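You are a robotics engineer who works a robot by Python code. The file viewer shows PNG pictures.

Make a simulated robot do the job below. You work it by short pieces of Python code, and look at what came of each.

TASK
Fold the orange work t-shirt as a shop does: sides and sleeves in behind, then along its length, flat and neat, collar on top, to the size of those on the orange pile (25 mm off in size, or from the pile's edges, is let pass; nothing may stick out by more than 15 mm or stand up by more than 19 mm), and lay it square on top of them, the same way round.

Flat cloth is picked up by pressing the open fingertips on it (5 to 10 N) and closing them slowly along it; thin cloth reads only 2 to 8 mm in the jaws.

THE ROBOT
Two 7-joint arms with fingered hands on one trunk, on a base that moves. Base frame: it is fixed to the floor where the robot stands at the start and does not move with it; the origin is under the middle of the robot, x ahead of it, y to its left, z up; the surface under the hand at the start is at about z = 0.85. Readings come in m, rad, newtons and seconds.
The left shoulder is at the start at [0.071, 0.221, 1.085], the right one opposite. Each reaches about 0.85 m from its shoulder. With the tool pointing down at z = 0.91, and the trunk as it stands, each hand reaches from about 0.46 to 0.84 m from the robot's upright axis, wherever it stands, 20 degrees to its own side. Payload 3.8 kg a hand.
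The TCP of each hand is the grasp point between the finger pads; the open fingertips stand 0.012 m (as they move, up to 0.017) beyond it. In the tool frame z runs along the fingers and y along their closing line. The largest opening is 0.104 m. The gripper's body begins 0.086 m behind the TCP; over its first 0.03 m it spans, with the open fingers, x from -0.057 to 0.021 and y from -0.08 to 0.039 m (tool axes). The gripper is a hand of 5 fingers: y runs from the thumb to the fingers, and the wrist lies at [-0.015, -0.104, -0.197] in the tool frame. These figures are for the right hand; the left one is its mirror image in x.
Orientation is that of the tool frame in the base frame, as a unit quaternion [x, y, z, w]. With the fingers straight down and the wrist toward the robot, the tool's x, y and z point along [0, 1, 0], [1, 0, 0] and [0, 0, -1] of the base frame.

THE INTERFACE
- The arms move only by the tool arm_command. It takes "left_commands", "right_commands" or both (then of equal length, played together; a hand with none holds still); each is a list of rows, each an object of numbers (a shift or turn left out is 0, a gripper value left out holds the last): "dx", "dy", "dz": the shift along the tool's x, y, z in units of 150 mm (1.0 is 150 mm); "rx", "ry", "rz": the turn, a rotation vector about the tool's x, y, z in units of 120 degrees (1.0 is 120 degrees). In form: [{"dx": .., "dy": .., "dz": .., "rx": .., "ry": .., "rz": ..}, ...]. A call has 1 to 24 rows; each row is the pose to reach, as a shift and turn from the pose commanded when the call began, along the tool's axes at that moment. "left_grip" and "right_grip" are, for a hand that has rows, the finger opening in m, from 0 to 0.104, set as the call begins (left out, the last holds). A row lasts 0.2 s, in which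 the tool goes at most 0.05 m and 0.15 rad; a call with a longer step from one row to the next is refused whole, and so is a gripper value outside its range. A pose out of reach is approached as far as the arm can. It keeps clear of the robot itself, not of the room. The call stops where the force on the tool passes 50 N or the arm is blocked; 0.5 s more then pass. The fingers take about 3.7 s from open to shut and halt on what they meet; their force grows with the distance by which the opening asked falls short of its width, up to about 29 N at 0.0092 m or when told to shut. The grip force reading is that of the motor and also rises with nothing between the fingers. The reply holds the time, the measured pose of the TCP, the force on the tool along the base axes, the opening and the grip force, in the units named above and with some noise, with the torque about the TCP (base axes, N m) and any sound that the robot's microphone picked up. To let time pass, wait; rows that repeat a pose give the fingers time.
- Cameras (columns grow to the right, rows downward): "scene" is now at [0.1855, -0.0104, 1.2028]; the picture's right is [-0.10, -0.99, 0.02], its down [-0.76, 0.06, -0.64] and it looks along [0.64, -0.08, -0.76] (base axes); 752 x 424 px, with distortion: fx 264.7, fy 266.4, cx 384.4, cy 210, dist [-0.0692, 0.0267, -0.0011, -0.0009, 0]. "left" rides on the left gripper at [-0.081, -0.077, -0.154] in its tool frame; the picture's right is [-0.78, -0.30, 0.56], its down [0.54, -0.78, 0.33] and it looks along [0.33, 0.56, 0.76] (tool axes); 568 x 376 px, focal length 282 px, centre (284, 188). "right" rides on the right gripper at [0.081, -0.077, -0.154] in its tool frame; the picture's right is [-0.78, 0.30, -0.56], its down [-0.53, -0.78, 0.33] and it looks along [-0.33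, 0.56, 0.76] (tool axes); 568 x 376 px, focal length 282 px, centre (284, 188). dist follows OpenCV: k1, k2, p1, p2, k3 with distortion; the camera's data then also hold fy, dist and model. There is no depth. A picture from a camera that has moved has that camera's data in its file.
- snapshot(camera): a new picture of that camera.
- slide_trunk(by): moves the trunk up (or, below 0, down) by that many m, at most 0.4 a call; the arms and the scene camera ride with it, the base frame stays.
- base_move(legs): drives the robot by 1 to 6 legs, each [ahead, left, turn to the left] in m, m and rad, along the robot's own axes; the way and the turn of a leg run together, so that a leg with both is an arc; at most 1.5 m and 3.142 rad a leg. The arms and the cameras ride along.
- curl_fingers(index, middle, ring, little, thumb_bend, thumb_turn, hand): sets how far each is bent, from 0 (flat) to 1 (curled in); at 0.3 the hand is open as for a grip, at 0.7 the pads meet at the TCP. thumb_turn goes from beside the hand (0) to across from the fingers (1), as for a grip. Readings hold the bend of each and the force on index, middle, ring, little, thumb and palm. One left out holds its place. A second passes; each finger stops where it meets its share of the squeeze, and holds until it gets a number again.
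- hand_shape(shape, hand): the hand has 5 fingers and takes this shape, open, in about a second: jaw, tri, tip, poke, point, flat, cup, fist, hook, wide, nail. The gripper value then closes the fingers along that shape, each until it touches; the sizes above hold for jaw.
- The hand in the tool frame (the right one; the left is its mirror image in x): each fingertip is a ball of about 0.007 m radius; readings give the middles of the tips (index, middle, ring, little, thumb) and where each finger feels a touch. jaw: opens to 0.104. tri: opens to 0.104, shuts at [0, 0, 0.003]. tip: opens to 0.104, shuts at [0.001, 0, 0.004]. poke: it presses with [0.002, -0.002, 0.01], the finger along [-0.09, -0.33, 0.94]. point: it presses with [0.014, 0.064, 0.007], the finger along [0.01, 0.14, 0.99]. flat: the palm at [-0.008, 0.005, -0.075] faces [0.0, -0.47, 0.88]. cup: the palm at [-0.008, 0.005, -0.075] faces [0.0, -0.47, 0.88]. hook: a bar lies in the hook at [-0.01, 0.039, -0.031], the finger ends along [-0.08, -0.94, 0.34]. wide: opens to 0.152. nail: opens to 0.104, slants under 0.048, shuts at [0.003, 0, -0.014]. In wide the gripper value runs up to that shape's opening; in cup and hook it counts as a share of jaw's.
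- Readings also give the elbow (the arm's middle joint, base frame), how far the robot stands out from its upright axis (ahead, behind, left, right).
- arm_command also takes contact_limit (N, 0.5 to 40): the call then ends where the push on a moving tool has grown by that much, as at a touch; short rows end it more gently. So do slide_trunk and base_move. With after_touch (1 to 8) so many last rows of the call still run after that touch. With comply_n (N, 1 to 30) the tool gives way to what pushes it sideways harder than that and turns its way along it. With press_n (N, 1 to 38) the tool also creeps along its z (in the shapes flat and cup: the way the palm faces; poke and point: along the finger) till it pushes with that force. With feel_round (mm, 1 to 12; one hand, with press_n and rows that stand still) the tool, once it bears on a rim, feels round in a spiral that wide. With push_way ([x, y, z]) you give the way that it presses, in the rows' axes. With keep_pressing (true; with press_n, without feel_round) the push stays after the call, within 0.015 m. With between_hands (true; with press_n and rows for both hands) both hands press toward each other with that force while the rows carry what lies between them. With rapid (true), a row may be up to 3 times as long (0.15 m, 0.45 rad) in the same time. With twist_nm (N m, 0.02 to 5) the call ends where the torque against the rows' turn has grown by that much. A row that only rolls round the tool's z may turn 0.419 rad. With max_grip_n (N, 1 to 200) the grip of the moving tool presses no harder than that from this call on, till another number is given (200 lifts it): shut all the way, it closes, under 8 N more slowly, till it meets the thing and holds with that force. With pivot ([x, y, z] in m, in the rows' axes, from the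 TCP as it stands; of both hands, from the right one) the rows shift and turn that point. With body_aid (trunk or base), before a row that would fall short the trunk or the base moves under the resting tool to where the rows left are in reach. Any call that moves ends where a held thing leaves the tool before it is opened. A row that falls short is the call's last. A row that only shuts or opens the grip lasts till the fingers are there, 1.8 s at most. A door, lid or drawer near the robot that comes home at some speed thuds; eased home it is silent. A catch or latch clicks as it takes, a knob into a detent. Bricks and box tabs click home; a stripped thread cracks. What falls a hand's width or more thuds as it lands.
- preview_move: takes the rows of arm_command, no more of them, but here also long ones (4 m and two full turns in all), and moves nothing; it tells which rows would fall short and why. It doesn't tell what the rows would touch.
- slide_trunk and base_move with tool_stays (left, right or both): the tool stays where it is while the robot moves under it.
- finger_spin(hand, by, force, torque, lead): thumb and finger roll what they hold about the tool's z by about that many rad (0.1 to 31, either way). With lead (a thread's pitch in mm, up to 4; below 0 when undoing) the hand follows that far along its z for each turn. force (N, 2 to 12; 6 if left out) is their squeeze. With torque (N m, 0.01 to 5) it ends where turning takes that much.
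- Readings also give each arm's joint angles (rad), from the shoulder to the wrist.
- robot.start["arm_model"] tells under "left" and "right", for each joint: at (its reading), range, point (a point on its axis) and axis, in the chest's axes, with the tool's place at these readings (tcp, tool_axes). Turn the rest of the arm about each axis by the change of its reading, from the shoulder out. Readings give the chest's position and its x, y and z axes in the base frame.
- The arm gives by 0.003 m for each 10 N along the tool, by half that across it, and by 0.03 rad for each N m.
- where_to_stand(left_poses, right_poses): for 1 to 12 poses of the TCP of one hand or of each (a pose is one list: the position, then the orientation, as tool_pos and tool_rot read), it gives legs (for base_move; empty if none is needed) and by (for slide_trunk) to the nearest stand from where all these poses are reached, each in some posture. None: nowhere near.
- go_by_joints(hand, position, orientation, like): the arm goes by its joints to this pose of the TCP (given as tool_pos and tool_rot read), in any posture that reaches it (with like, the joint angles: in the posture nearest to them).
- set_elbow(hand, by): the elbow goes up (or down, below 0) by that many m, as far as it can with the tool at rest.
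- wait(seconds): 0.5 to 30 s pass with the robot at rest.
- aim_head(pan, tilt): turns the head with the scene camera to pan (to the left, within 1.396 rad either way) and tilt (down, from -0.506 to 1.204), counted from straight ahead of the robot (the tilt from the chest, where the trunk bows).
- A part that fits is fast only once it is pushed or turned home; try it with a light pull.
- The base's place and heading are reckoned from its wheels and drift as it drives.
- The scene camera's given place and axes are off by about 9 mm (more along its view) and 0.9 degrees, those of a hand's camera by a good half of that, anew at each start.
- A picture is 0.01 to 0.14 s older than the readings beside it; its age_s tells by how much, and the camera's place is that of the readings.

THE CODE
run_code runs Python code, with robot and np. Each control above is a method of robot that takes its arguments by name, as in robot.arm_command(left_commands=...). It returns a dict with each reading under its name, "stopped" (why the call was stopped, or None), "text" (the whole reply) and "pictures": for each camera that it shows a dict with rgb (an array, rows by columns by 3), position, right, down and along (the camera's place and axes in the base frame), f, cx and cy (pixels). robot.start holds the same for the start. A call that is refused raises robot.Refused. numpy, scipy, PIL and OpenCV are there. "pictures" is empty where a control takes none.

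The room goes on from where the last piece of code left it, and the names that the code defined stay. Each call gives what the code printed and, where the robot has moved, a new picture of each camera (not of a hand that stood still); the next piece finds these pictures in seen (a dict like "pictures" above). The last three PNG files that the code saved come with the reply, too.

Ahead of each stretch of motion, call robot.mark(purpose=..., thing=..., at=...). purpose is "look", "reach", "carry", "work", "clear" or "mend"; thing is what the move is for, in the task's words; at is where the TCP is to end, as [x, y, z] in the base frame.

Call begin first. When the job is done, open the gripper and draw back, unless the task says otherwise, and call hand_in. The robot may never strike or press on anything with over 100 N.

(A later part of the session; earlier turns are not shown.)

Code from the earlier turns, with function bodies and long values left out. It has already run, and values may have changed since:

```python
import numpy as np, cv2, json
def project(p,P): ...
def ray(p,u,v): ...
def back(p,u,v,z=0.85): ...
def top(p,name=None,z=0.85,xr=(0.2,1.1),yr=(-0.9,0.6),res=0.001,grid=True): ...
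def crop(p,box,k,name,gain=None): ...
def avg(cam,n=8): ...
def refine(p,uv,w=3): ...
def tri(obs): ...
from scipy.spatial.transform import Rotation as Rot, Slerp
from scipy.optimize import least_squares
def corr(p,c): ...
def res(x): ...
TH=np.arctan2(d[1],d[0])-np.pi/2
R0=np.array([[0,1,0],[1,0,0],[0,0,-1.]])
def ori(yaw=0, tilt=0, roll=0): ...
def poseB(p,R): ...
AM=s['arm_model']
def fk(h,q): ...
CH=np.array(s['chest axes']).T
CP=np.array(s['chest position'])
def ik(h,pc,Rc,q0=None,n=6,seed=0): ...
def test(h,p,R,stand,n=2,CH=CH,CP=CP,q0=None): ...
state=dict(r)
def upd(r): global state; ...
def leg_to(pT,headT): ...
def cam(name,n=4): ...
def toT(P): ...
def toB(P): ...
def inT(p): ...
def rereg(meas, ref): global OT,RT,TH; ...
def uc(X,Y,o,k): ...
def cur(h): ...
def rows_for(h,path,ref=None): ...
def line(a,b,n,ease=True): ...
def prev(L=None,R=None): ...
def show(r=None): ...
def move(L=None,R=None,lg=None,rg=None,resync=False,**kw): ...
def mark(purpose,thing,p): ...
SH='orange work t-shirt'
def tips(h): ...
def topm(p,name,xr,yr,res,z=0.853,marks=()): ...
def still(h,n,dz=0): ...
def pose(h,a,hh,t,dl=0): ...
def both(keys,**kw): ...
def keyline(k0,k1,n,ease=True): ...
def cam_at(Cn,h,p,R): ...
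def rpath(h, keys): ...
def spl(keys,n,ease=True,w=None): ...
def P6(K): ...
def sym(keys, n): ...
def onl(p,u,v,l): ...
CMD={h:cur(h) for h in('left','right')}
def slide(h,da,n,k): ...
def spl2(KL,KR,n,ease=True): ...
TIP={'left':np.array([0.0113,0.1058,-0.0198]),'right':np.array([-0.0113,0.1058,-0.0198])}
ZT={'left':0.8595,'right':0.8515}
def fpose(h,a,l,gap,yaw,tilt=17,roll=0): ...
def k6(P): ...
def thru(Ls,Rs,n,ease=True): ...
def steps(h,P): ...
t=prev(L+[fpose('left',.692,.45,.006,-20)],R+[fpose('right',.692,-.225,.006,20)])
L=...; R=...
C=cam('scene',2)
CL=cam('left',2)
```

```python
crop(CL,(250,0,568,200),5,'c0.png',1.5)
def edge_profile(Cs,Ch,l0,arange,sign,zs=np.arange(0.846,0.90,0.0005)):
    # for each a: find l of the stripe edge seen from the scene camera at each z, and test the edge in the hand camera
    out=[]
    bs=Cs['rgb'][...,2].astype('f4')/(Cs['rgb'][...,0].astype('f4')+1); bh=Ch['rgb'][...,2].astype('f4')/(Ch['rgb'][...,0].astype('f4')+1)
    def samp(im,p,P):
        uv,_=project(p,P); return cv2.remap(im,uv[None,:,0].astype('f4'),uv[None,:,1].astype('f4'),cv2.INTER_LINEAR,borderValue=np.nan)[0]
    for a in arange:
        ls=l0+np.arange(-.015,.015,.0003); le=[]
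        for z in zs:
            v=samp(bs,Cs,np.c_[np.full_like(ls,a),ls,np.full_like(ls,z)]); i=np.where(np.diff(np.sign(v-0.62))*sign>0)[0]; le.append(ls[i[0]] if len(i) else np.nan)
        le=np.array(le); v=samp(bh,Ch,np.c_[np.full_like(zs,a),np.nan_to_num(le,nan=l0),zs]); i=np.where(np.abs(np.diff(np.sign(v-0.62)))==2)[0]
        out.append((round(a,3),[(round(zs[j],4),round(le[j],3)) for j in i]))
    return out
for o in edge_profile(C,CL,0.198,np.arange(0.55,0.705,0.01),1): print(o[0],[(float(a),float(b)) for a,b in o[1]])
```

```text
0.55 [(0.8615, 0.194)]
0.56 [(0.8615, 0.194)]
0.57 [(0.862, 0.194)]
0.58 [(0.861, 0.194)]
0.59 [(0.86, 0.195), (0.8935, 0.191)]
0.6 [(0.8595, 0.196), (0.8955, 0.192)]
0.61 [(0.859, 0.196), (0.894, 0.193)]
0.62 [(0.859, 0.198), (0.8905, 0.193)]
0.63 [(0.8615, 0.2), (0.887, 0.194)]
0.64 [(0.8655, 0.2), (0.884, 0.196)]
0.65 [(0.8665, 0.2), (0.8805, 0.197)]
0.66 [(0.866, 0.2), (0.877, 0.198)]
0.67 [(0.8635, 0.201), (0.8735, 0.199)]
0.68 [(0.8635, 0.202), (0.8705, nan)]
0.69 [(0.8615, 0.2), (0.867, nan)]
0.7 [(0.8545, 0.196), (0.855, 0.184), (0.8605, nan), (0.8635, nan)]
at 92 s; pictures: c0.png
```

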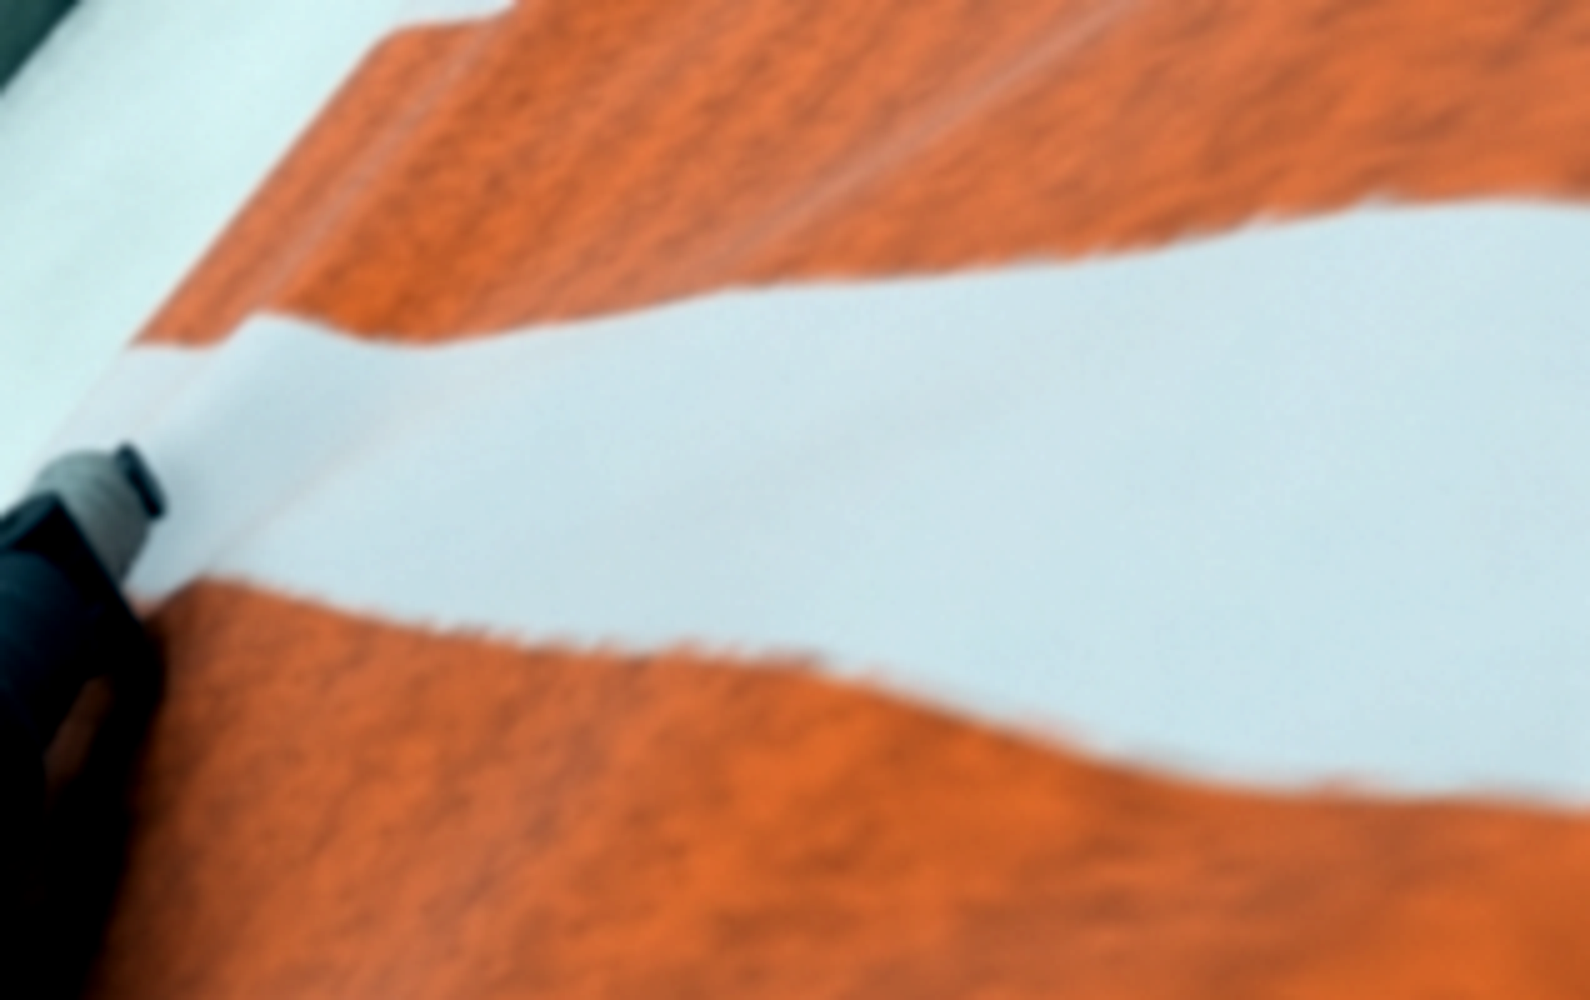

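```python
L,R=thru([fpose('left',.69,.38,.0055,-23),fpose('left',.69,.45,.0055,-20),fpose('left',.688,.475,.018,-20),fpose('left',.67,.465,.06,-21)],[fpose('right',.69,-.16,.0055,23),fpose('right',.69,-.222,.0055,20),fpose('right',.688,-.242,.02,20),fpose('right',.67,-.232,.06,21)],14)
print(steps('left',L),steps('right',R))
t=prev(L,R); print(t)
if t.startswith('every'):
    mark('work',SH,R[-1][0]); r=move(L,R); show()
    mark('reach',SH,R[-1][0]+[-.13,0,0]); r=upd(robot.base_move(legs=[[-0.13,0,0]])); CMD={h:cur(h) for h in('left','right')}; show()
    C=cam('scene',2); top(C,'t0.png',z=0.857,xr=(0.3,0.9),yr=(-0.4,0.6),res=0.0007)
```

```text
(np.float64(0.023), 0.023) (np.float64(0.02), 0.023)
every row is in reach
left fingertips at the last pose, as now bent (base frame): [[0.769, 0.187, 0.927], [0.792, 0.197, 0.926], [0.8, 0.219, 0.927], [0.797, 0.252, 0.933], [0.717, 0.195, 0.937]]
right fingertips at the last pose, as now bent (base frame): [[0.535, -0.432, 0.92], [0.546, -0.455, 0.918], [0.537, -0.477, 0.92], [0.513, -0.499, 0.925], [0.489, -0.403, 0.931]]
t 95.6 stopped None
left [0.577  0.4887 0.8761] ypr [-21.   17.1   0. ] F [ 0.4 -0.1  0. ] w 0.0 gf 0.0 ff [0.0, 0.0, 0.0, 0.1, 0.1, 0.0] elb [0.12 0.63 1.09] q [ 1.43  1.66 -1.38  1.96  1.66 -0.47 -0.14]
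right [ 0.5782 -0.2561  0.8675] ypr [20.9 17.2  0.4] F [-0.3  0.1  0.7] w 0.096 gf 0.0 ff [0.0, 0.1, 0.0, 0.0, 0.0, 0.0] elb [ 0.17 -0.37  1.22] q [ 0.02  2.1  -0.31  1.97  0.56  0.11  1.31]
t 97.5 stopped None
left [0.4501 0.4885 0.8752] ypr [-21.  17.  -0.] F [ 0.3 -0.1 -0.2] w 0.0 gf 0.1 ff [0.1, 0.0, 0.0, 0.1, 0.0, 0.0] elb [-0.01  0.63  1.09] q [ 1.43  1.66 -1.38  1.96  1.66 -0.47 -0.15]
right [ 0.4513 -0.2563  0.8678] ypr [20.9 17.1  0.5] F [-0.1  0.1  0.6] w 0.096 gf 0.0 ff [0.0, 0.0, 0.1, 0.0, 0.1, 0.0] elb [ 0.04 -0.37  1.22] q [ 0.01  2.11 -0.3   1.96  0.56  0.11  1.31]
at 97 s; pictures: scene, right, left, t0.png
```

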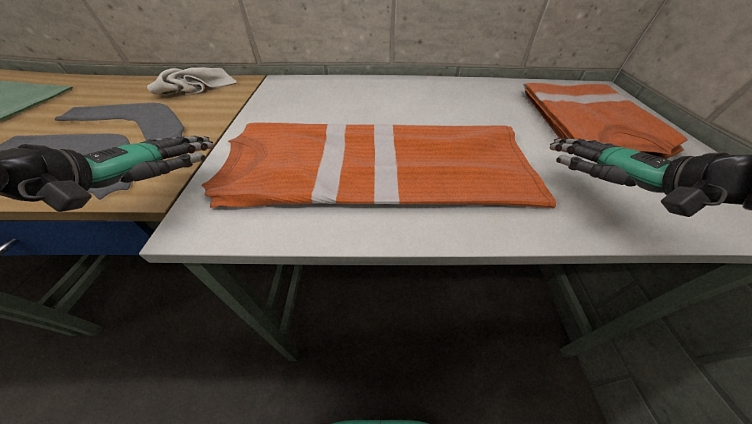

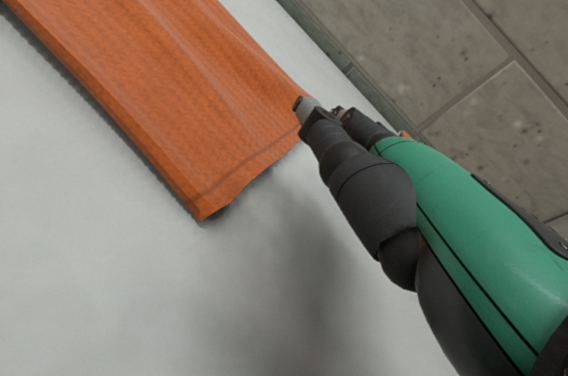

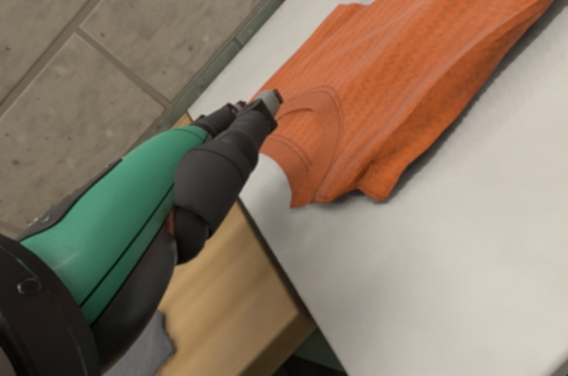

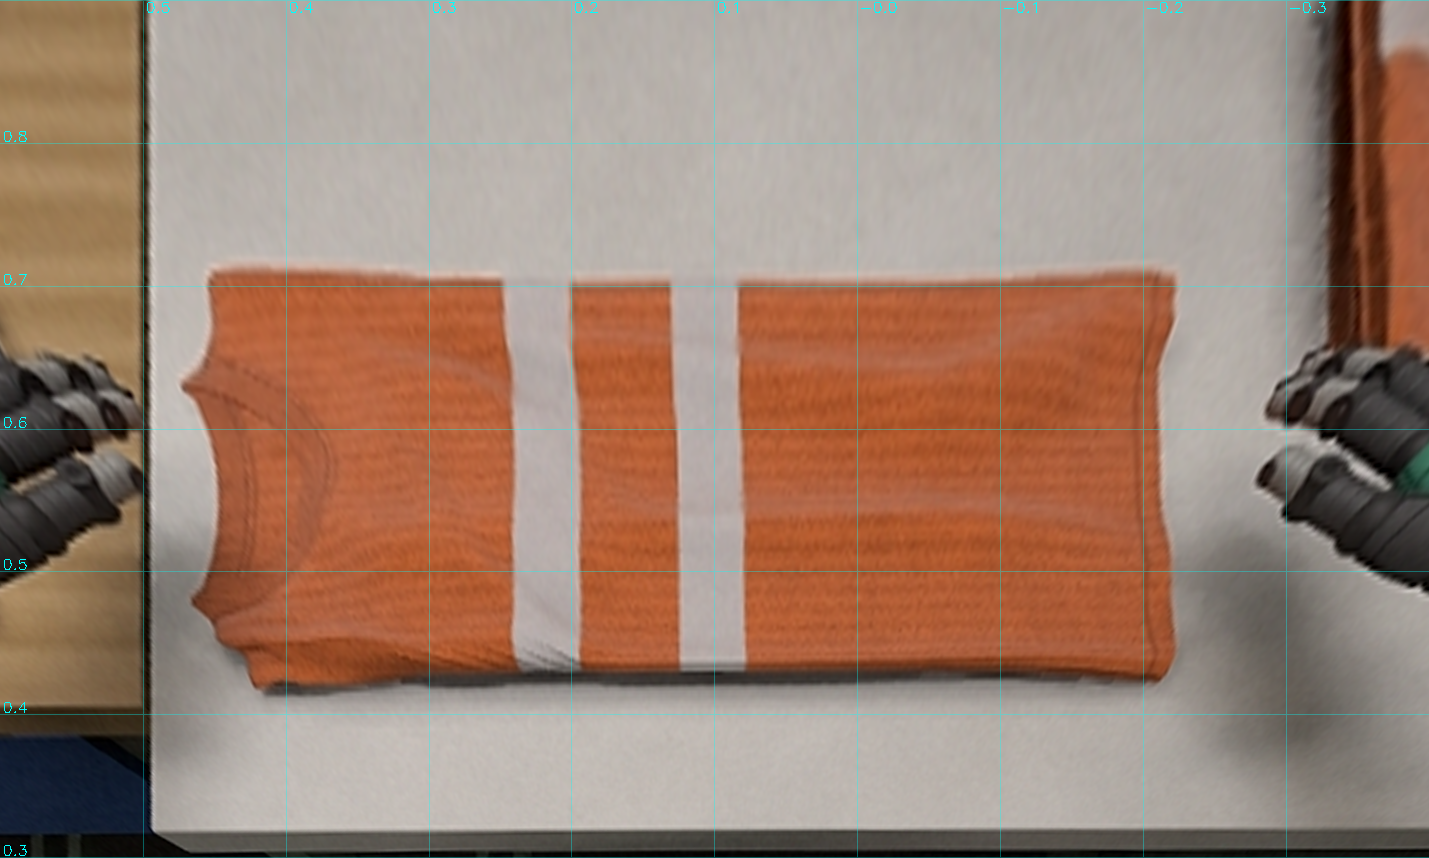

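```python
L,R=thru([fpose('left',.47,.24,.055,-29,14),fpose('left',.448,.155,.025,-32,14),fpose('left',.447,.155,.0045,-32,14)],[fpose('right',.47,-.02,.055,29,14),fpose('right',.448,.065,.025,32,14),fpose('right',.447,.065,.0045,32,14)],12)
print(steps('left',L),steps('right',R))
EL=[fpose('left',.447,.18,.0045,-32,14),fpose('left',.45,.33,.0045,-26,15),fpose('left',.455,.44,.0045,-20,16),fpose('left',.457,.462,.018,-20,16),fpose('left',.47,.45,.06,-24,12)]
ER=[fpose('right',.447,.04,.0045,32,14),fpose('right',.447,-.11,.0045,26,15),fpose('right',.447,-.222,.0045,20,16),fpose('right',.449,-.242,.02,20,16),fpose('right',.462,-.23,.06,22,12)]
t=prev(L+EL,R+ER); print(t)
if t.startswith('every'):
    mark('reach',SH,R[-1][0]); r=move(L,R); show()
    L,R=thru(EL,ER,20); mark('work',SH,R[-1][0]); r=move(L,R); show()
    C=cam('scene');CR=cam('right');CL=cam('left'); top(C,'t0.png',z=0.857,xr=(0.3,0.9),yr=(-0.4,0.6),res=0.0007); crop(C,(180,100,580,230),5,'c0.png',1.2)
```

```text
(np.float64(0.038), 0.024) (np.float64(0.038), 0.024)
every row is in reach
left fingertips at the last pose, as now bent (base frame): [[0.575, 0.245, 0.929], [0.598, 0.254, 0.927], [0.608, 0.276, 0.929], [0.606, 0.309, 0.938], [0.524, 0.256, 0.943]]
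right fingertips at the last pose, as now bent (base frame): [[0.338, -0.355, 0.922], [0.35, -0.378, 0.92], [0.341, -0.4, 0.922], [0.318, -0.422, 0.929], [0.294, -0.327, 0.936]]
t 100.3 stopped None
left [0.3578 0.1966 0.8268] ypr [-31.9  14.1   0.1] F [ 0.3 -0.3 -0.1] w 0.0 gf 0.1 ff [0.0, 0.0, 0.0, 0.0, 0.0, 0.0] elb [0.11 0.59 1.02] q [ 1.29  1.17 -1.42  2.43  0.52 -0.89  0.97]
right [0.3578 0.0221 0.8181] ypr [31.8 14.3 -0.1] F [-0.4  0.2  0.6] w 0.096 gf 0.1 ff [0.0, 0.1, 0.1, 0.0, 0.0, 0.0] elb [ 0.16 -0.33  1.16] q [-0.79  2.21  0.61  2.43  0.25 -0.68  1.66]
t 105.3 stopped None
left [0.3731 0.4797 0.8846] ypr [-24.2  11.9  -0.1] F [ 0.1 -0.1 -0.3] w 0.0 gf 0.1 ff [0.1, 0.1, 0.1, 0.1, 0.1, 0.0] elb [-0.06  0.62  1.14] q [ 1.13  1.91 -1.12  2.17  1.85 -0.48 -0.26]
right [ 0.3652 -0.2569  0.8775] ypr [22.  12.3 -0.3] F [-0.5 -0.2  0.5] w 0.096 gf 0.0 ff [0.1, 0.1, 0.0, 0.1, 0.1, 0.0] elb [-0.02 -0.35  1.25] q [ 0.41  2.23 -0.69  2.21  0.16  0.13  1.66]
at 105 s; pictures: scene, right, left, t0.png, c0.png
```

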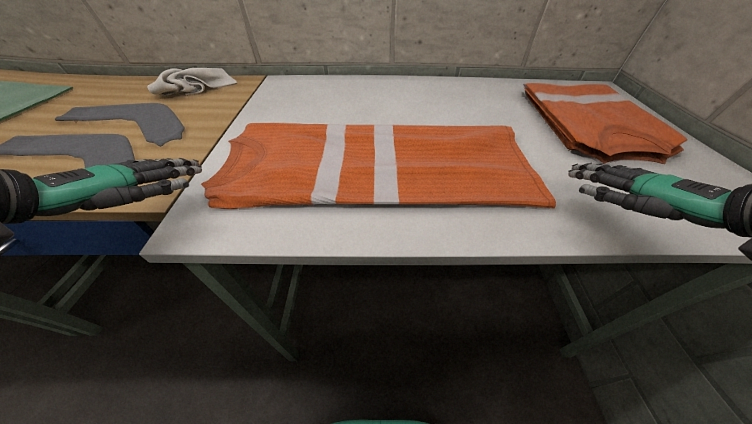

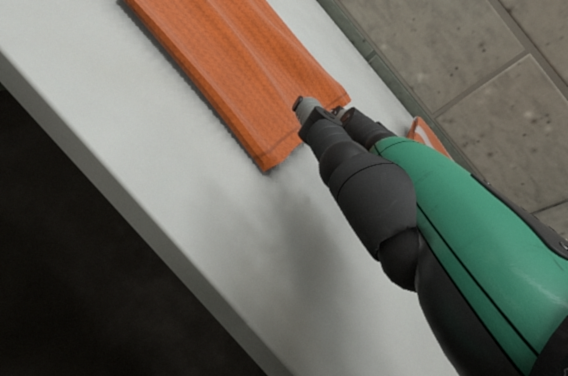

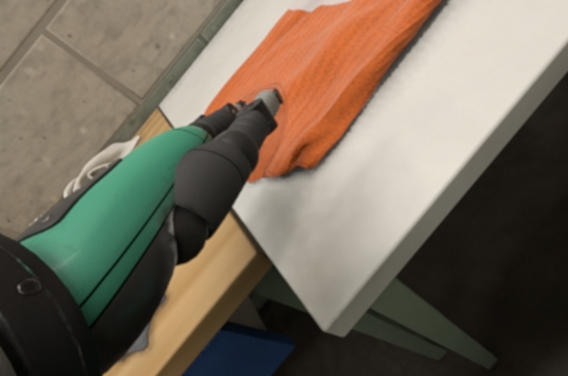

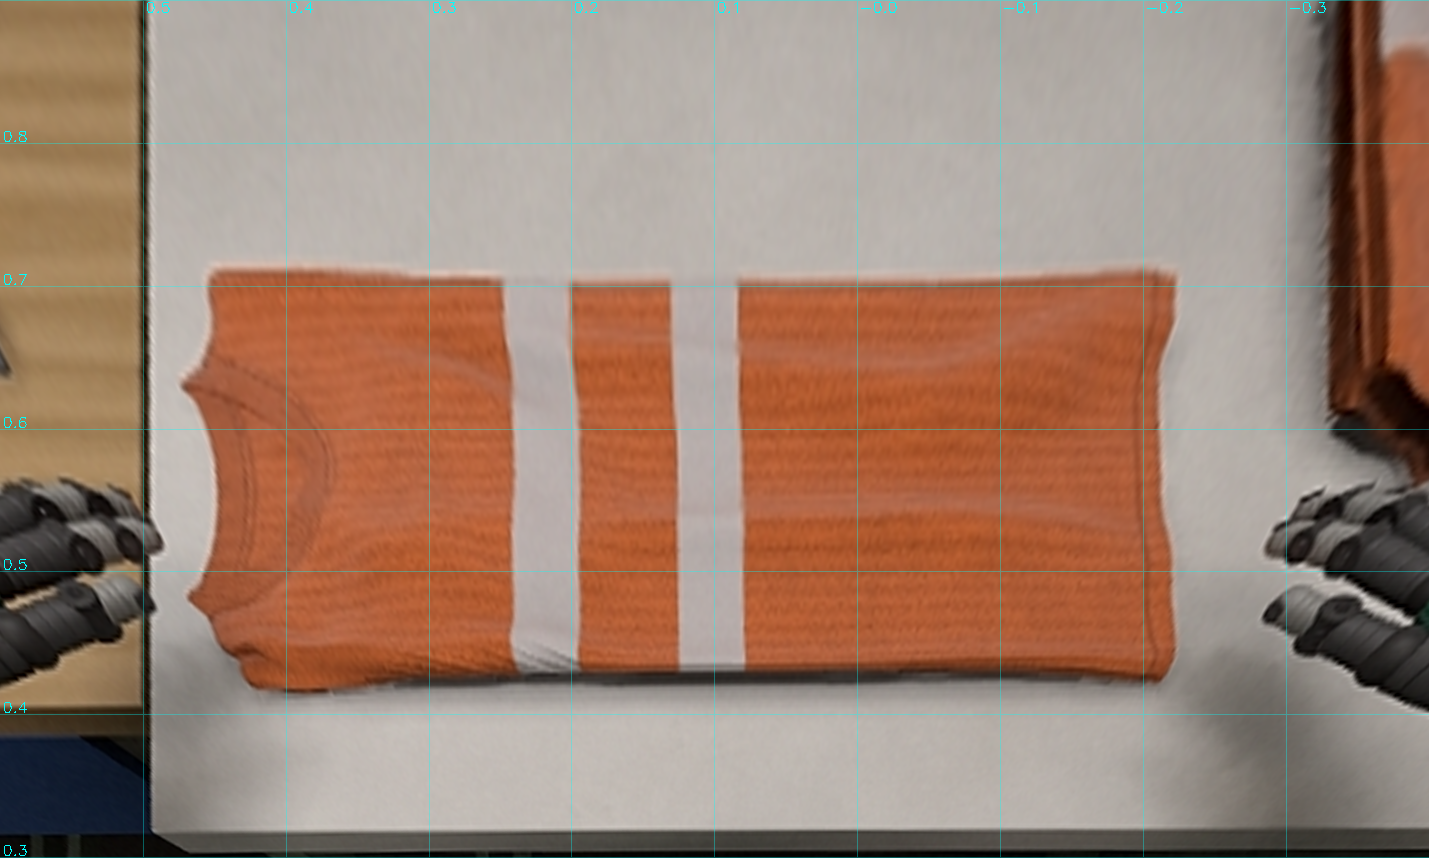

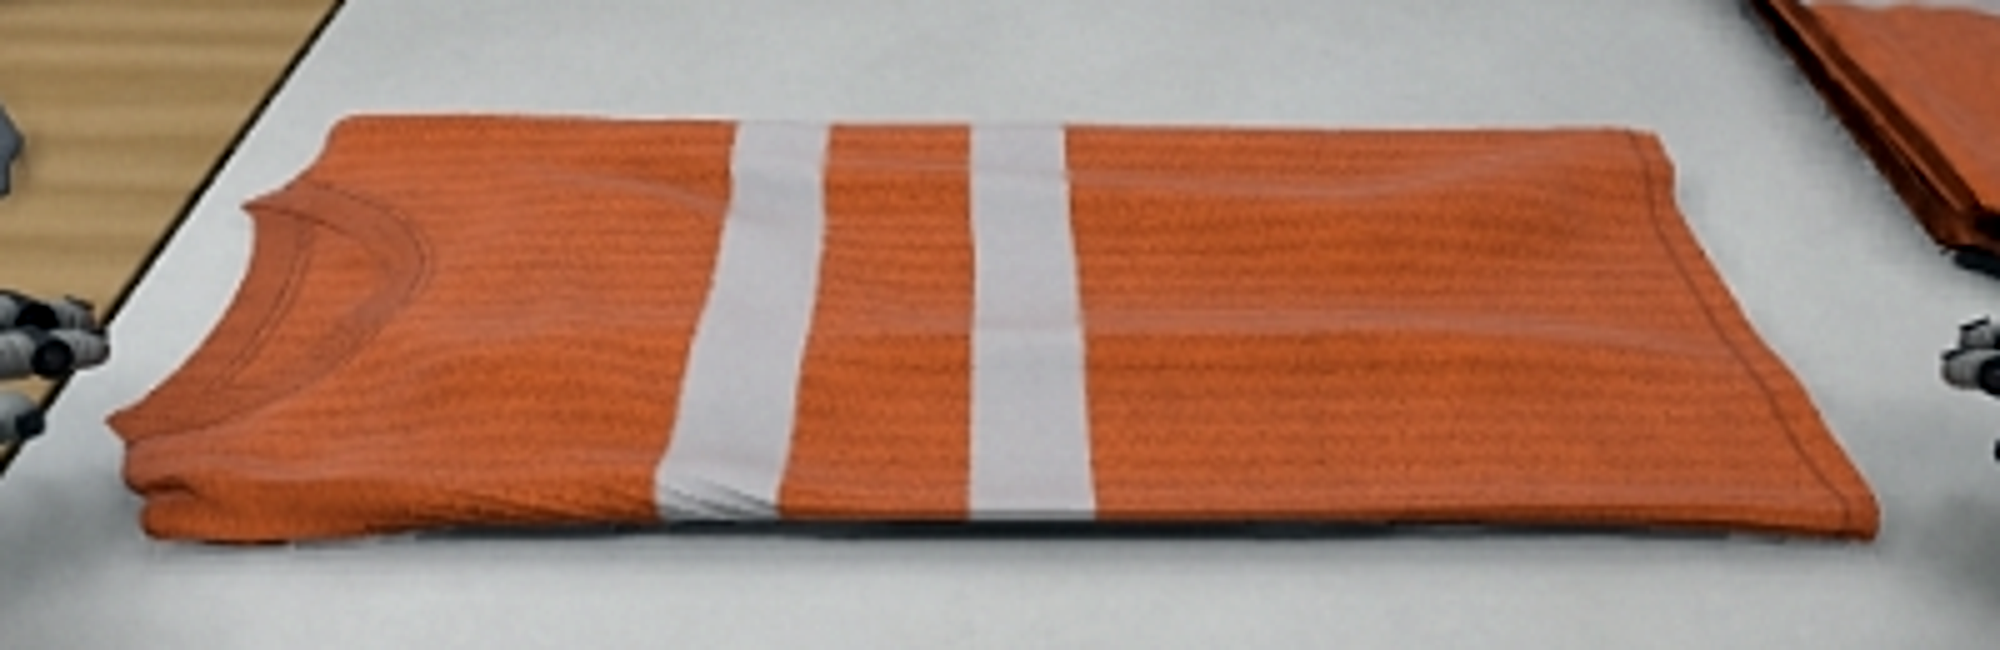

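```python
crop(CR,(200,60,370,190),9,'c0.png',1.3); crop(C,(490,115,570,215),12,'c1.png',1.3); crop(CL,(220,60,420,200),8,'c2.png',1.3)
```

```text
at 105 s; pictures: c0.png, c1.png, c2.png
```

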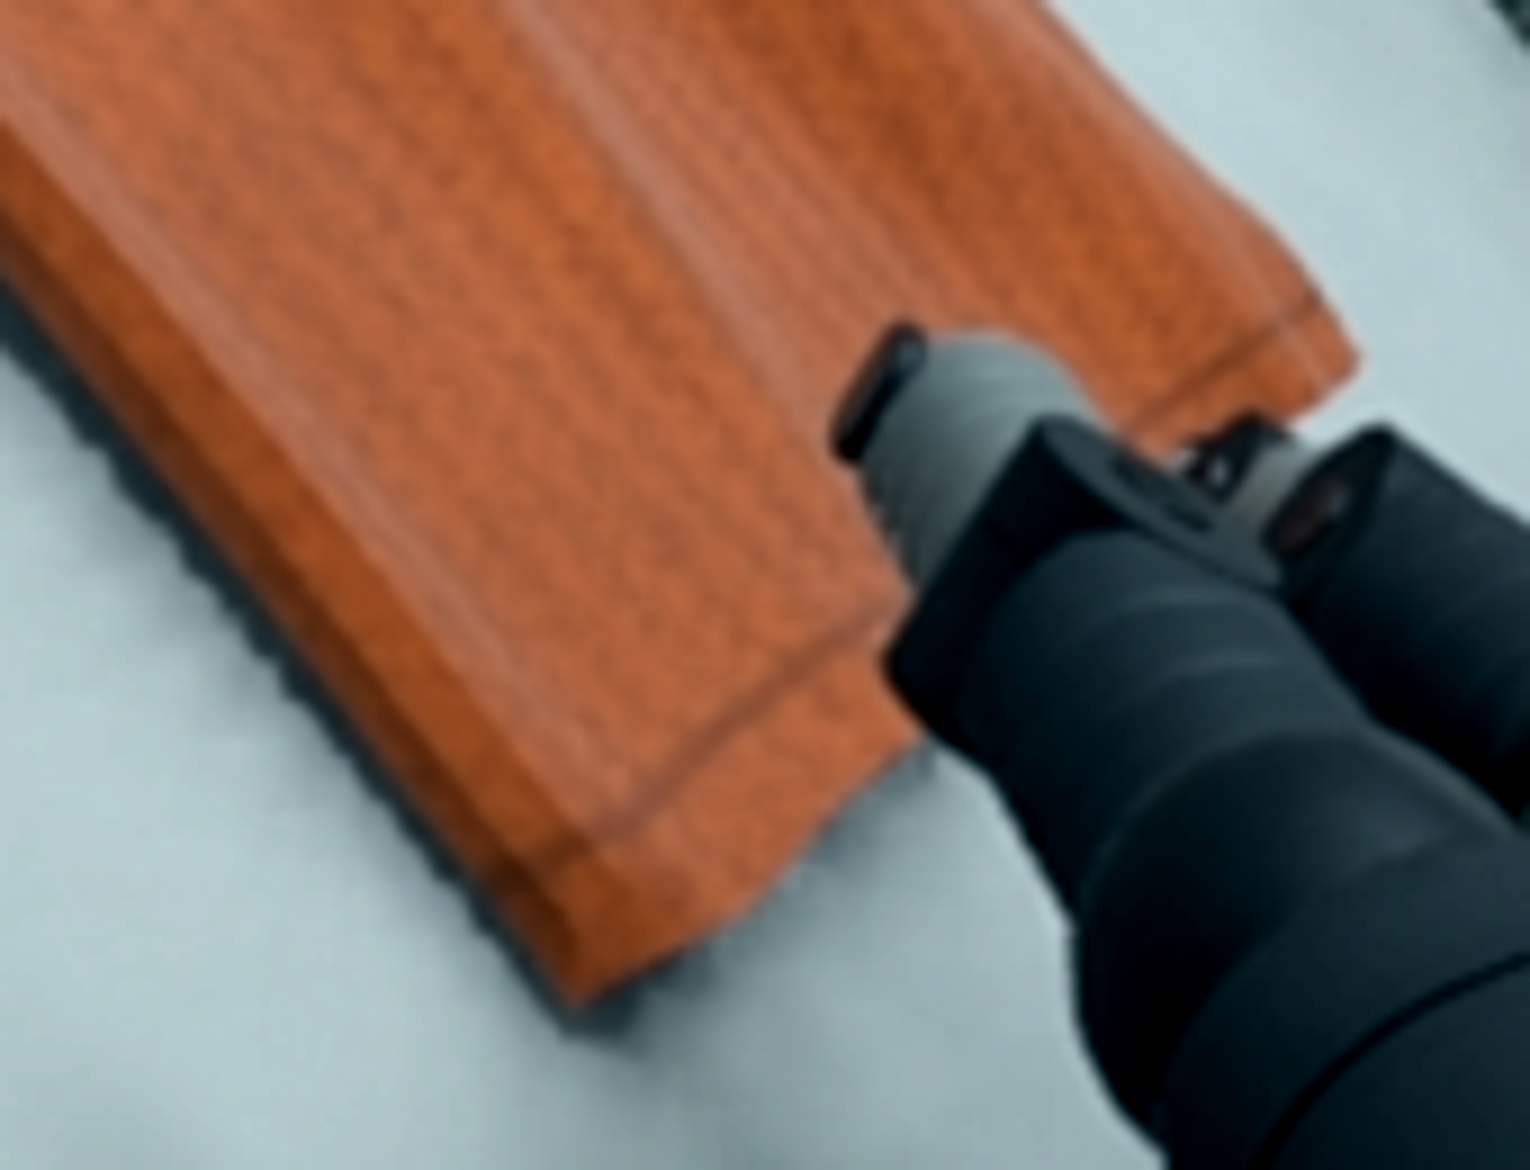

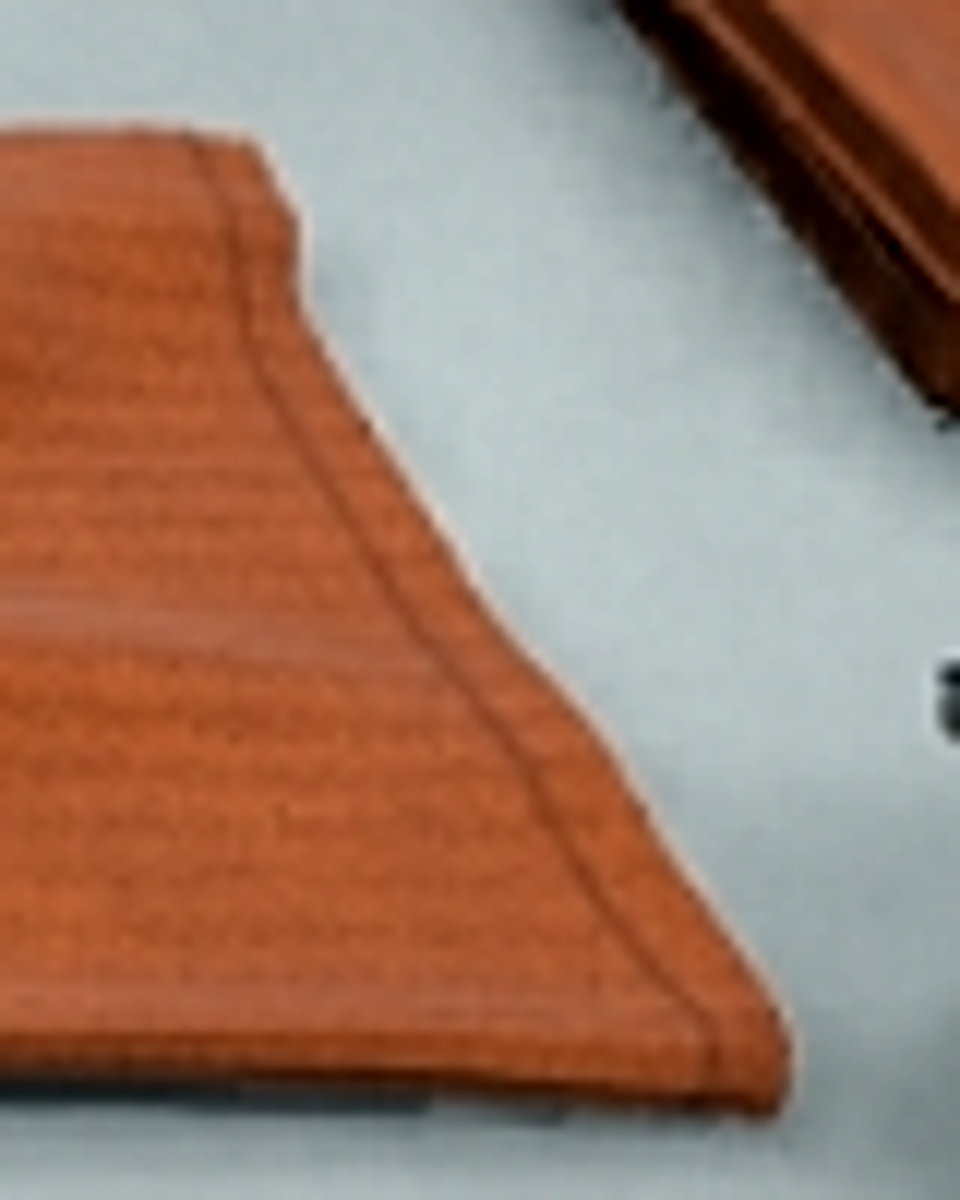

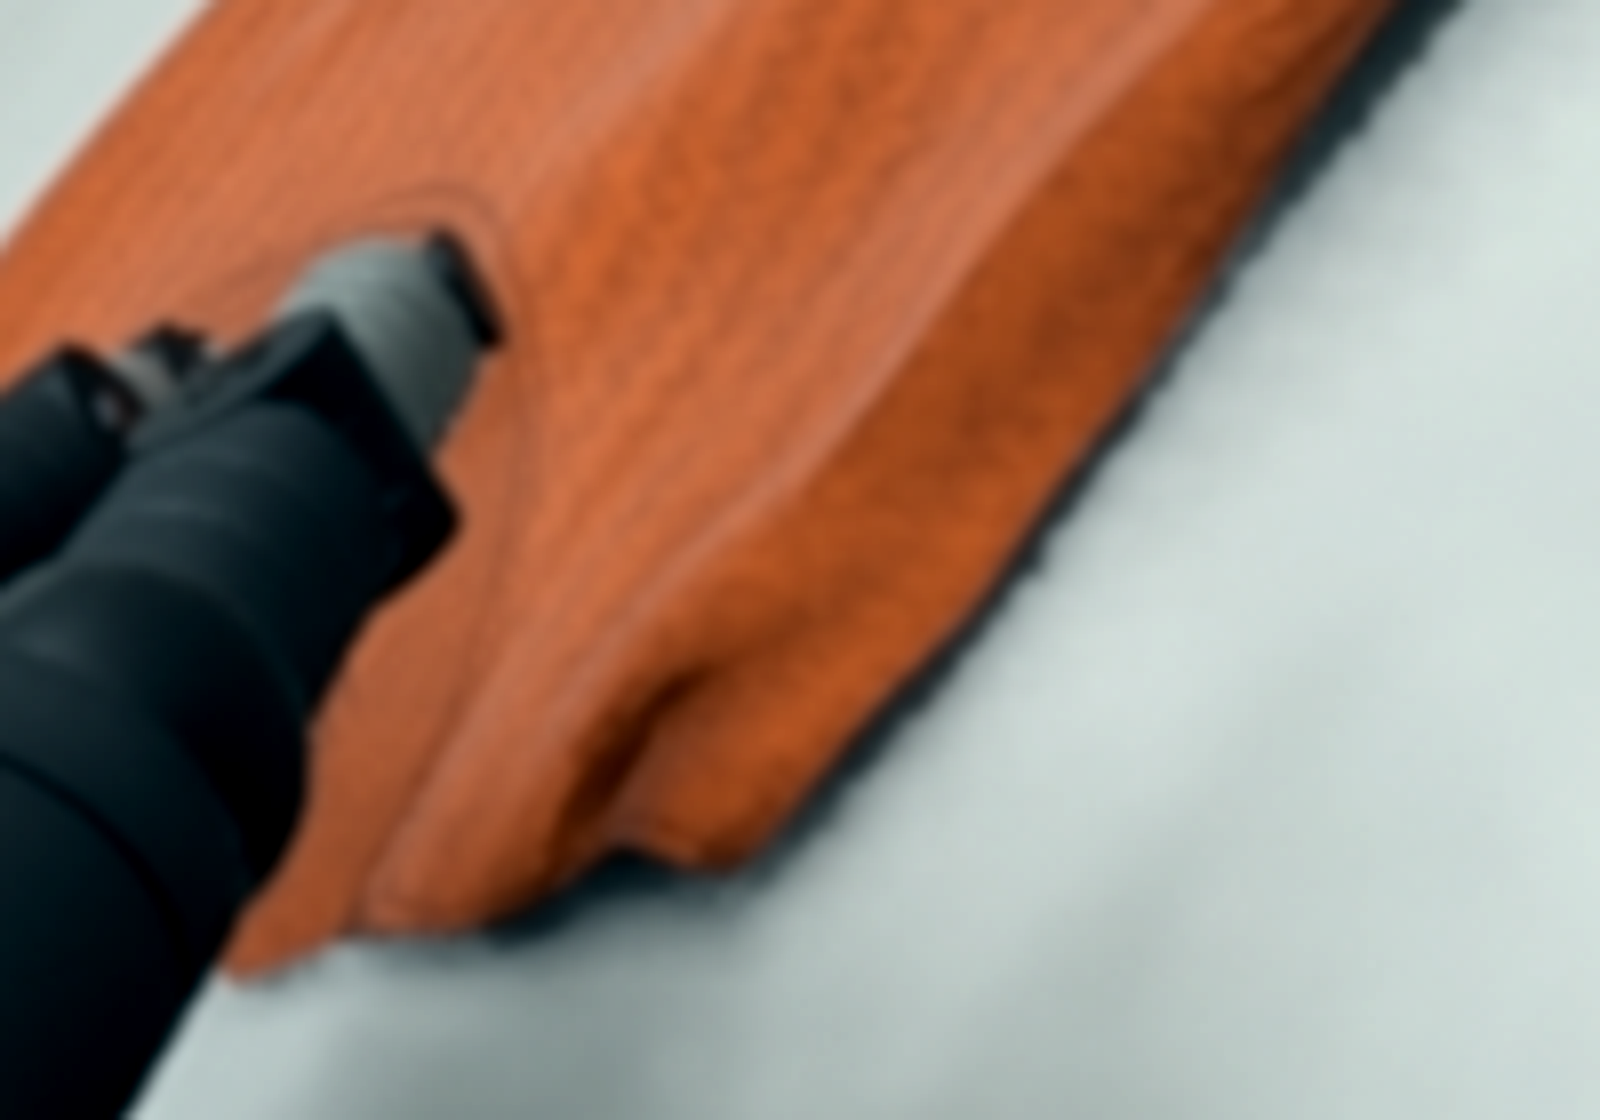

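```python
def swivels(h,p,R,stand,dch=(0,0,0),n=14,q0=None):
    Rb=Rot.from_euler('z',stand[2],degrees=True).as_matrix(); o=np.array([stand[0],stand[1],0])
    CHx=Rot.from_euler('y',dch[2],degrees=True).as_matrix()@CH; CPx=CP+[dch[0]+.003,0.004,dch[1]]
    pc=CHx.T@(Rb.T@(np.array(p)-o)-CPx); Rc=CHx.T@Rb.T@R.as_matrix(); rg=np.array(AM[h]['range']); out=[]
    for want in ([0,0,1],[0,0,-1],[0,-1 if h=='right' else 1,0]):
        def f(q):
            pp,RR,P,_=fk(h,q); e=((P[3]@CHx.T+CPx)@Rb.T+o); sh=((P[1]@CHx.T+CPx)@Rb.T+o)
            return np.r_[(pp-pc)*300,Rot.from_matrix(RR@Rc.T).as_rotvec()*100,(e-sh-np.array(want)*.6)*1.0]
        oo=least_squares(f,np.array(q0 or [1.8,0.9,-1.4,1.5,1.2,-1.0,0.6]),bounds=(rg[:,0]+.05,rg[:,1]-.05),max_nfev=80)
        P=(fk(h,oo.x)[2]@CHx.T+CPx)@Rb.T+o
        out.append(f"   want {want} err {np.linalg.norm(oo.fun[:3])/300:.4f} elbow {P[3].round(2)} q {oo.x.round(2)}")
    print(h,np.round(p,3),'wrist',P[5].round(2),'d',np.linalg.norm(P[5]-P[1]).round(3)); print('\n'.join(out))
st=(0.08,-0.2,-3)
for a,z,t in[(0.58,1.25,25),(0.72,1.09,25),(0.905,0.915,35)]:
    swivels('right',[a,-0.59,z],ori(-10,t),st); swivels('left',[a,-0.358,z],ori(-15,t),st)
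```

```text
right [ 0.58 -0.59  1.25] wrist [ 0.4  -0.57  1.38] d 0.425
   want [0, 0, 1] err 0.0000 elbow [ 0.18 -0.7   1.17] q [ 2.92  1.31 -1.9   1.84  1.42 -1.36  0.61]
   want [0, 0, -1] err 0.0000 elbow [ 0.34 -0.64  1.07] q [ 1.56  0.8  -0.12  1.84  0.76 -1.96  0.31]
   want [0, -1, 0] err 0.0000 elbow [ 0.2  -0.7   1.15] q [ 2.49  1.32 -1.41  1.84  1.33 -1.45  0.6 ]
left [ 0.58  -0.358  1.25 ] wrist [ 0.41 -0.3   1.38] d 0.502
   want [0, 0, 1] err 0.0000 elbow [0.3  0.01 1.35] q [ 2.92  0.08 -1.89  1.46  1.71 -1.09  1.24]
   want [0, 0, -1] err 0.0000 elbow [ 0.43 -0.11  1.12] q [ 1.81 -0.35 -0.59  1.46  0.19 -1.96  0.65]
   want [0, 1, 0] err 0.0000 elbow [0.35 0.02 1.31] q [ 2.67  0.12 -1.61  1.46  1.44 -1.31  1.24]
right [ 0.72 -0.59  1.09] wrist [ 0.54 -0.57  1.22] d 0.45
   want [0, 0, 1] err 0.0000 elbow [ 0.23 -0.67  1.21] q [ 2.86  1.05 -2.52  1.72  1.24 -0.72  0.93]
   want [0, 0, -1] err 0.0001 elbow [ 0.31 -0.65  1.01] q [ 1.23  0.9  -0.37  1.72  0.71 -1.36  0.44]
   want [0, -1, 0] err 0.0000 elbow [ 0.25 -0.69  1.12] q [ 2.08  1.22 -1.52  1.72  1.04 -1.01  0.75]
left [ 0.72  -0.358  1.09 ] wrist [ 0.55 -0.3   1.22] d 0.519
   want [0, 0, 1] err 0.0000 elbow [ 0.32 -0.08  1.31] q [ 2.82 -0.24 -2.49  1.36  1.78 -0.5   1.42]
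   want [0, 0, -1] err 0.0001 elbow [ 0.43 -0.08  1.01] q [ 1.45 -0.22 -0.69  1.36  0.07 -1.5   0.61]
   want [0, 1, 0] err 0.0000 elbow [0.44 0.01 1.18] q [ 2.14  0.11 -1.59  1.36  0.92 -1.17  1.22]
right [ 0.905 -0.59   0.915] wrist [ 0.71 -0.57  1.02] d 0.587
   want [0, 0, 1] err 0.0000 elbow [ 0.4  -0.56  1.13] q [ 2.05  0.5  -2.52  0.87  0.34 -0.22  2.07]
   want [0, 0, -1] err 0.0001 elbow [ 0.38 -0.55  0.97] q [ 1.27  0.48 -0.55  0.87  0.38 -0.54  0.35]
   want [0, -1, 0] err 0.0000 elbow [ 0.38 -0.59  1.06] q [ 1.67  0.67 -1.58  0.87  0.56 -0.37  1.07]
left [ 0.905 -0.358  0.915] wrist [ 0.7  -0.28  1.02] d 0.623
   want [0, 0, 1] err 0.0136 elbow [ 0.42 -0.12  1.05] q [ 1.66 -0.35 -1.57  0.2   0.5  -0.39  1.08]
   want [0, 0, -1] err 0.0136 elbow [ 0.42 -0.12  1.05] q [ 1.66 -0.35 -1.56  0.2   0.49 -0.39  1.08]
   want [0, 1, 0] err 0.0136 elbow [ 0.42 -0.12  1.05] q [ 1.66 -0.35 -1.56  0.2   0.5  -0.39  1.08]
at 105 s; pictures: none, as the robot has not moved
```

```python
def bestsw(h,p,R,stand,want,q0=None):
    Rb=Rot.from_euler('z',stand[2],degrees=True).as_matrix(); o=np.array([stand[0],stand[1],0]); CPx=CP+[.003,.004,0]
    pc=CH.T@(Rb.T@(np.array(p)-o)-CPx); Rc=CH.T@Rb.T@R.as_matrix(); rg=np.array(AM[h]['range'])
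    def f(q):
        pp,RR,P,_=fk(h,q); e=(P[3]-P[1])@CH.T@Rb.T
        return np.r_[(pp-pc)*300,Rot.from_matrix(RR@Rc.T).as_rotvec()*100,(e-np.array(want)*.6)]
    oo=least_squares(f,np.array(q0 or [1.4,0.6,-.5,1.5,.6,-1.0,0.6]),bounds=(rg[:,0]+.05,rg[:,1]-.05),max_nfev=80)
    P=(fk(h,oo.x)[2]@CH.T+CPx)@Rb.T+o
    return f"{h[0]} a{p[0]:.2f} err {np.linalg.norm(oo.fun[:3])/300:.3f} d {np.linalg.norm(P[5]-P[1]):.3f} elbow {P[3].round(2)} q {oo.x.round(2)}"
for st in[(0.08,-0.27,-5),(0.08,-0.22,-12),(0.12,-0.22,-10),(0.12,-0.18,-15)]:
    print(st)
    for a,z,t in[(0.58,1.25,40),(0.72,1.09,35)]: print('  ',bestsw('right',[a,-0.59,z],ori(-10,t),st,[0,.5,-.87]))
    for t in(20,35):
        print('  ',t,bestsw('right',[.905,-0.59,.915],ori(-10,t),st,[0,0,-1])); print('  ',t,bestsw('left',[.905,-0.358,.915],ori(-15,t),st,[0,1,0]))
```

```text
(0.08, -0.27, -5)
   r a0.58 err 0.000 d 0.353 elbow [ 0.39 -0.62  1.01] q [ 1.4   0.35  0.02  2.13  0.28 -1.96  0.16]
   r a0.72 err 0.000 d 0.408 elbow [ 0.37 -0.51  0.91] q [ 1.03 -0.02  0.13  1.91 -0.04 -1.46 -0.1 ]
   20 r a0.91 err 0.000 d 0.610 elbow [ 0.41 -0.55  1.02] q [ 1.46  0.16 -0.34  0.6   0.22 -0.82  0.19]
   20 l a0.91 err 0.003 d 0.623 elbow [ 0.44 -0.17  1.08] q [ 1.73 -0.22 -1.37  0.19  1.   -0.6   0.42]
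   35 r a0.91 err 0.000 d 0.581 elbow [ 0.39 -0.53  0.94] q [ 1.17  0.04  0.03  0.93 -0.06 -0.64  0.06]
   35 l a0.91 err 0.000 d 0.598 elbow [ 0.46 -0.08  1.05] q [ 1.66  0.08 -1.56  0.76  0.38 -0.55  1.21]
(0.08, -0.22, -12)
   r a0.58 err 0.000 d 0.384 elbow [ 0.38 -0.53  1.01] q [ 1.42  0.05  0.16  2.01  0.11 -1.88 -0.12]
   r a0.72 err 0.000 d 0.445 elbow [ 0.34 -0.52  0.92] q [ 1.09  0.08  0.03  1.74  0.12 -1.37 -0.04]
   20 r a0.91 err 0.019 d 0.623 elbow [ 0.4  -0.51  1.07] q [ 1.66  0.04 -0.51  0.19  0.48 -0.59  0.04]
   20 l a0.91 err 0.000 d 0.619 elbow [ 0.47 -0.12  1.07] q [ 1.75 -0.06 -1.56  0.4   0.98 -0.67  0.69]
   35 r a0.91 err 0.000 d 0.615 elbow [ 0.38 -0.52  1.01] q [ 1.42  0.06 -0.24  0.51  0.18 -0.44  0.07]
   35 l a0.91 err 0.000 d 0.591 elbow [ 0.49 -0.06  1.05] q [ 1.65  0.16 -1.54  0.84  0.31 -0.65  1.29]
(0.12, -0.22, -10)
   r a0.58 err 0.000 d 0.353 elbow [ 0.39 -0.6   1.01] q [ 1.39  0.37  0.1   2.13  0.41 -1.96  0.12]
   r a0.72 err 0.000 d 0.401 elbow [ 0.37 -0.53  0.9 ] q [ 1.    0.14  0.09  1.94  0.17 -1.48 -0.03]
   20 r a0.91 err 0.000 d 0.598 elbow [ 0.43 -0.51  0.99] q [ 1.35  0.04  0.02  0.76  0.05 -0.9  -0.05]
   20 l a0.91 err 0.000 d 0.592 elbow [ 0.52 -0.06  1.07] q [ 1.74  0.1  -1.55  0.82  0.78 -0.81  0.95]
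   35 r a0.91 err 0.000 d 0.569 elbow [ 0.4  -0.5   0.93] q [ 1.12  0.04  0.03  1.03  0.07 -0.68 -0.07]
   35 l a0.91 err 0.000 d 0.564 elbow [ 0.52 -0.03  1.04] q [ 1.64  0.22 -1.55  1.07  0.26 -0.79  1.35]
(0.12, -0.18, -15)
   r a0.58 err 0.000 d 0.380 elbow [ 0.41 -0.49  1.02] q [ 1.45 -0.    0.28  2.02  0.12 -1.94 -0.26]
   r a0.72 err 0.000 d 0.432 elbow [ 0.36 -0.5   0.92] q [ 1.06  0.11  0.08  1.8   0.22 -1.41 -0.09]
   20 r a0.91 err 0.003 d 0.623 elbow [ 0.42 -0.49  1.07] q [ 1.67  0.06 -0.53  0.19  0.6  -0.62 -0.08]
   20 l a0.91 err 0.000 d 0.592 elbow [ 0.53 -0.05  1.07] q [ 1.72  0.13 -1.5   0.82  0.71 -0.87  0.99]
   35 r a0.91 err 0.000 d 0.597 elbow [ 0.39 -0.48  0.97] q [ 1.27  0.01  0.    0.77  0.18 -0.57 -0.18]
   35 l a0.91 err 0.000 d 0.565 elbow [ 0.54 -0.02  1.04] q [ 1.64  0.24 -1.53  1.06  0.23 -0.84  1.38]
at 105 s; pictures: none, as the robot has not moved
```

```python
mark('reach',SH,[0.445,0.104,0.95])
r=upd(robot.base_move(legs=[[0.135,0,0]])); CMD={h:cur(h) for h in('left','right')}; show()
bs=toT(state['robot x, y, heading'][:2]+[0]); st=(bs[0],bs[1],np.degrees(state['robot x, y, heading'][2]-TH)); print(st)
C=cam('scene'); top(C,'t0.png',z=0.859,xr=(0.3,0.9),yr=(-0.4,0.6),res=0.0007)
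for z in(0.95,0.865):
    print(bestsw('right',[.445,.104,z],ori(-90),st,[0,-1,0],q0=[1.8,0.6,-1.5,1.5,1,-1,-1]))
    print(bestsw('left',[.677,.104,z],ori(-90),st,[0,1,0],q0=[1.8,0.6,-1.5,1.5,1,-1,2]))
```

```text
t 107.1 stopped None
left [0.5048 0.4808 0.8865] ypr [-24.1  12.   -0. ] F [ 0.1 -0.2  0.3] w 0.0 gf 0.0 ff [0.1, 0.1, 0.1, 0.0, 0.1, 0.0] elb [0.07 0.62 1.14] q [ 1.14  1.91 -1.12  2.17  1.85 -0.48 -0.26]
right [ 0.4964 -0.2561  0.8789] ypr [22.  12.1 -0.2] F [-0.3  0.1  0.5] w 0.096 gf 0.1 ff [0.1, 0.0, 0.1, 0.1, 0.0, 0.0] elb [ 0.11 -0.35  1.25] q [ 0.4   2.24 -0.68  2.21  0.16  0.13  1.66]
(np.float64(0.04379880841574324), np.float64(0.11276106373055426), np.float64(-0.10609747156413427))
r a0.45 err 0.037 d 0.413 elbow [ 0.39 -0.12  1.2 ] q [ 2.21  0.14 -1.76  1.88  1.97 -1.96 -2.95]
l a0.68 err 0.000 d 0.591 elbow [0.41 0.37 1.12] q [ 1.9   0.22 -1.57  0.83  2.17 -1.29 -1.01]
r a0.45 err 0.025 d 0.421 elbow [ 0.41 -0.11  1.14] q [ 1.98  0.12 -1.8   1.85  1.76 -1.96 -2.95]
l a0.68 err 0.000 d 0.588 elbow [0.41 0.38 1.07] q [ 1.75  0.24 -1.57  0.86  2.1  -1.18 -1.06]
at 107 s; pictures: scene, right, left, t0.png
```

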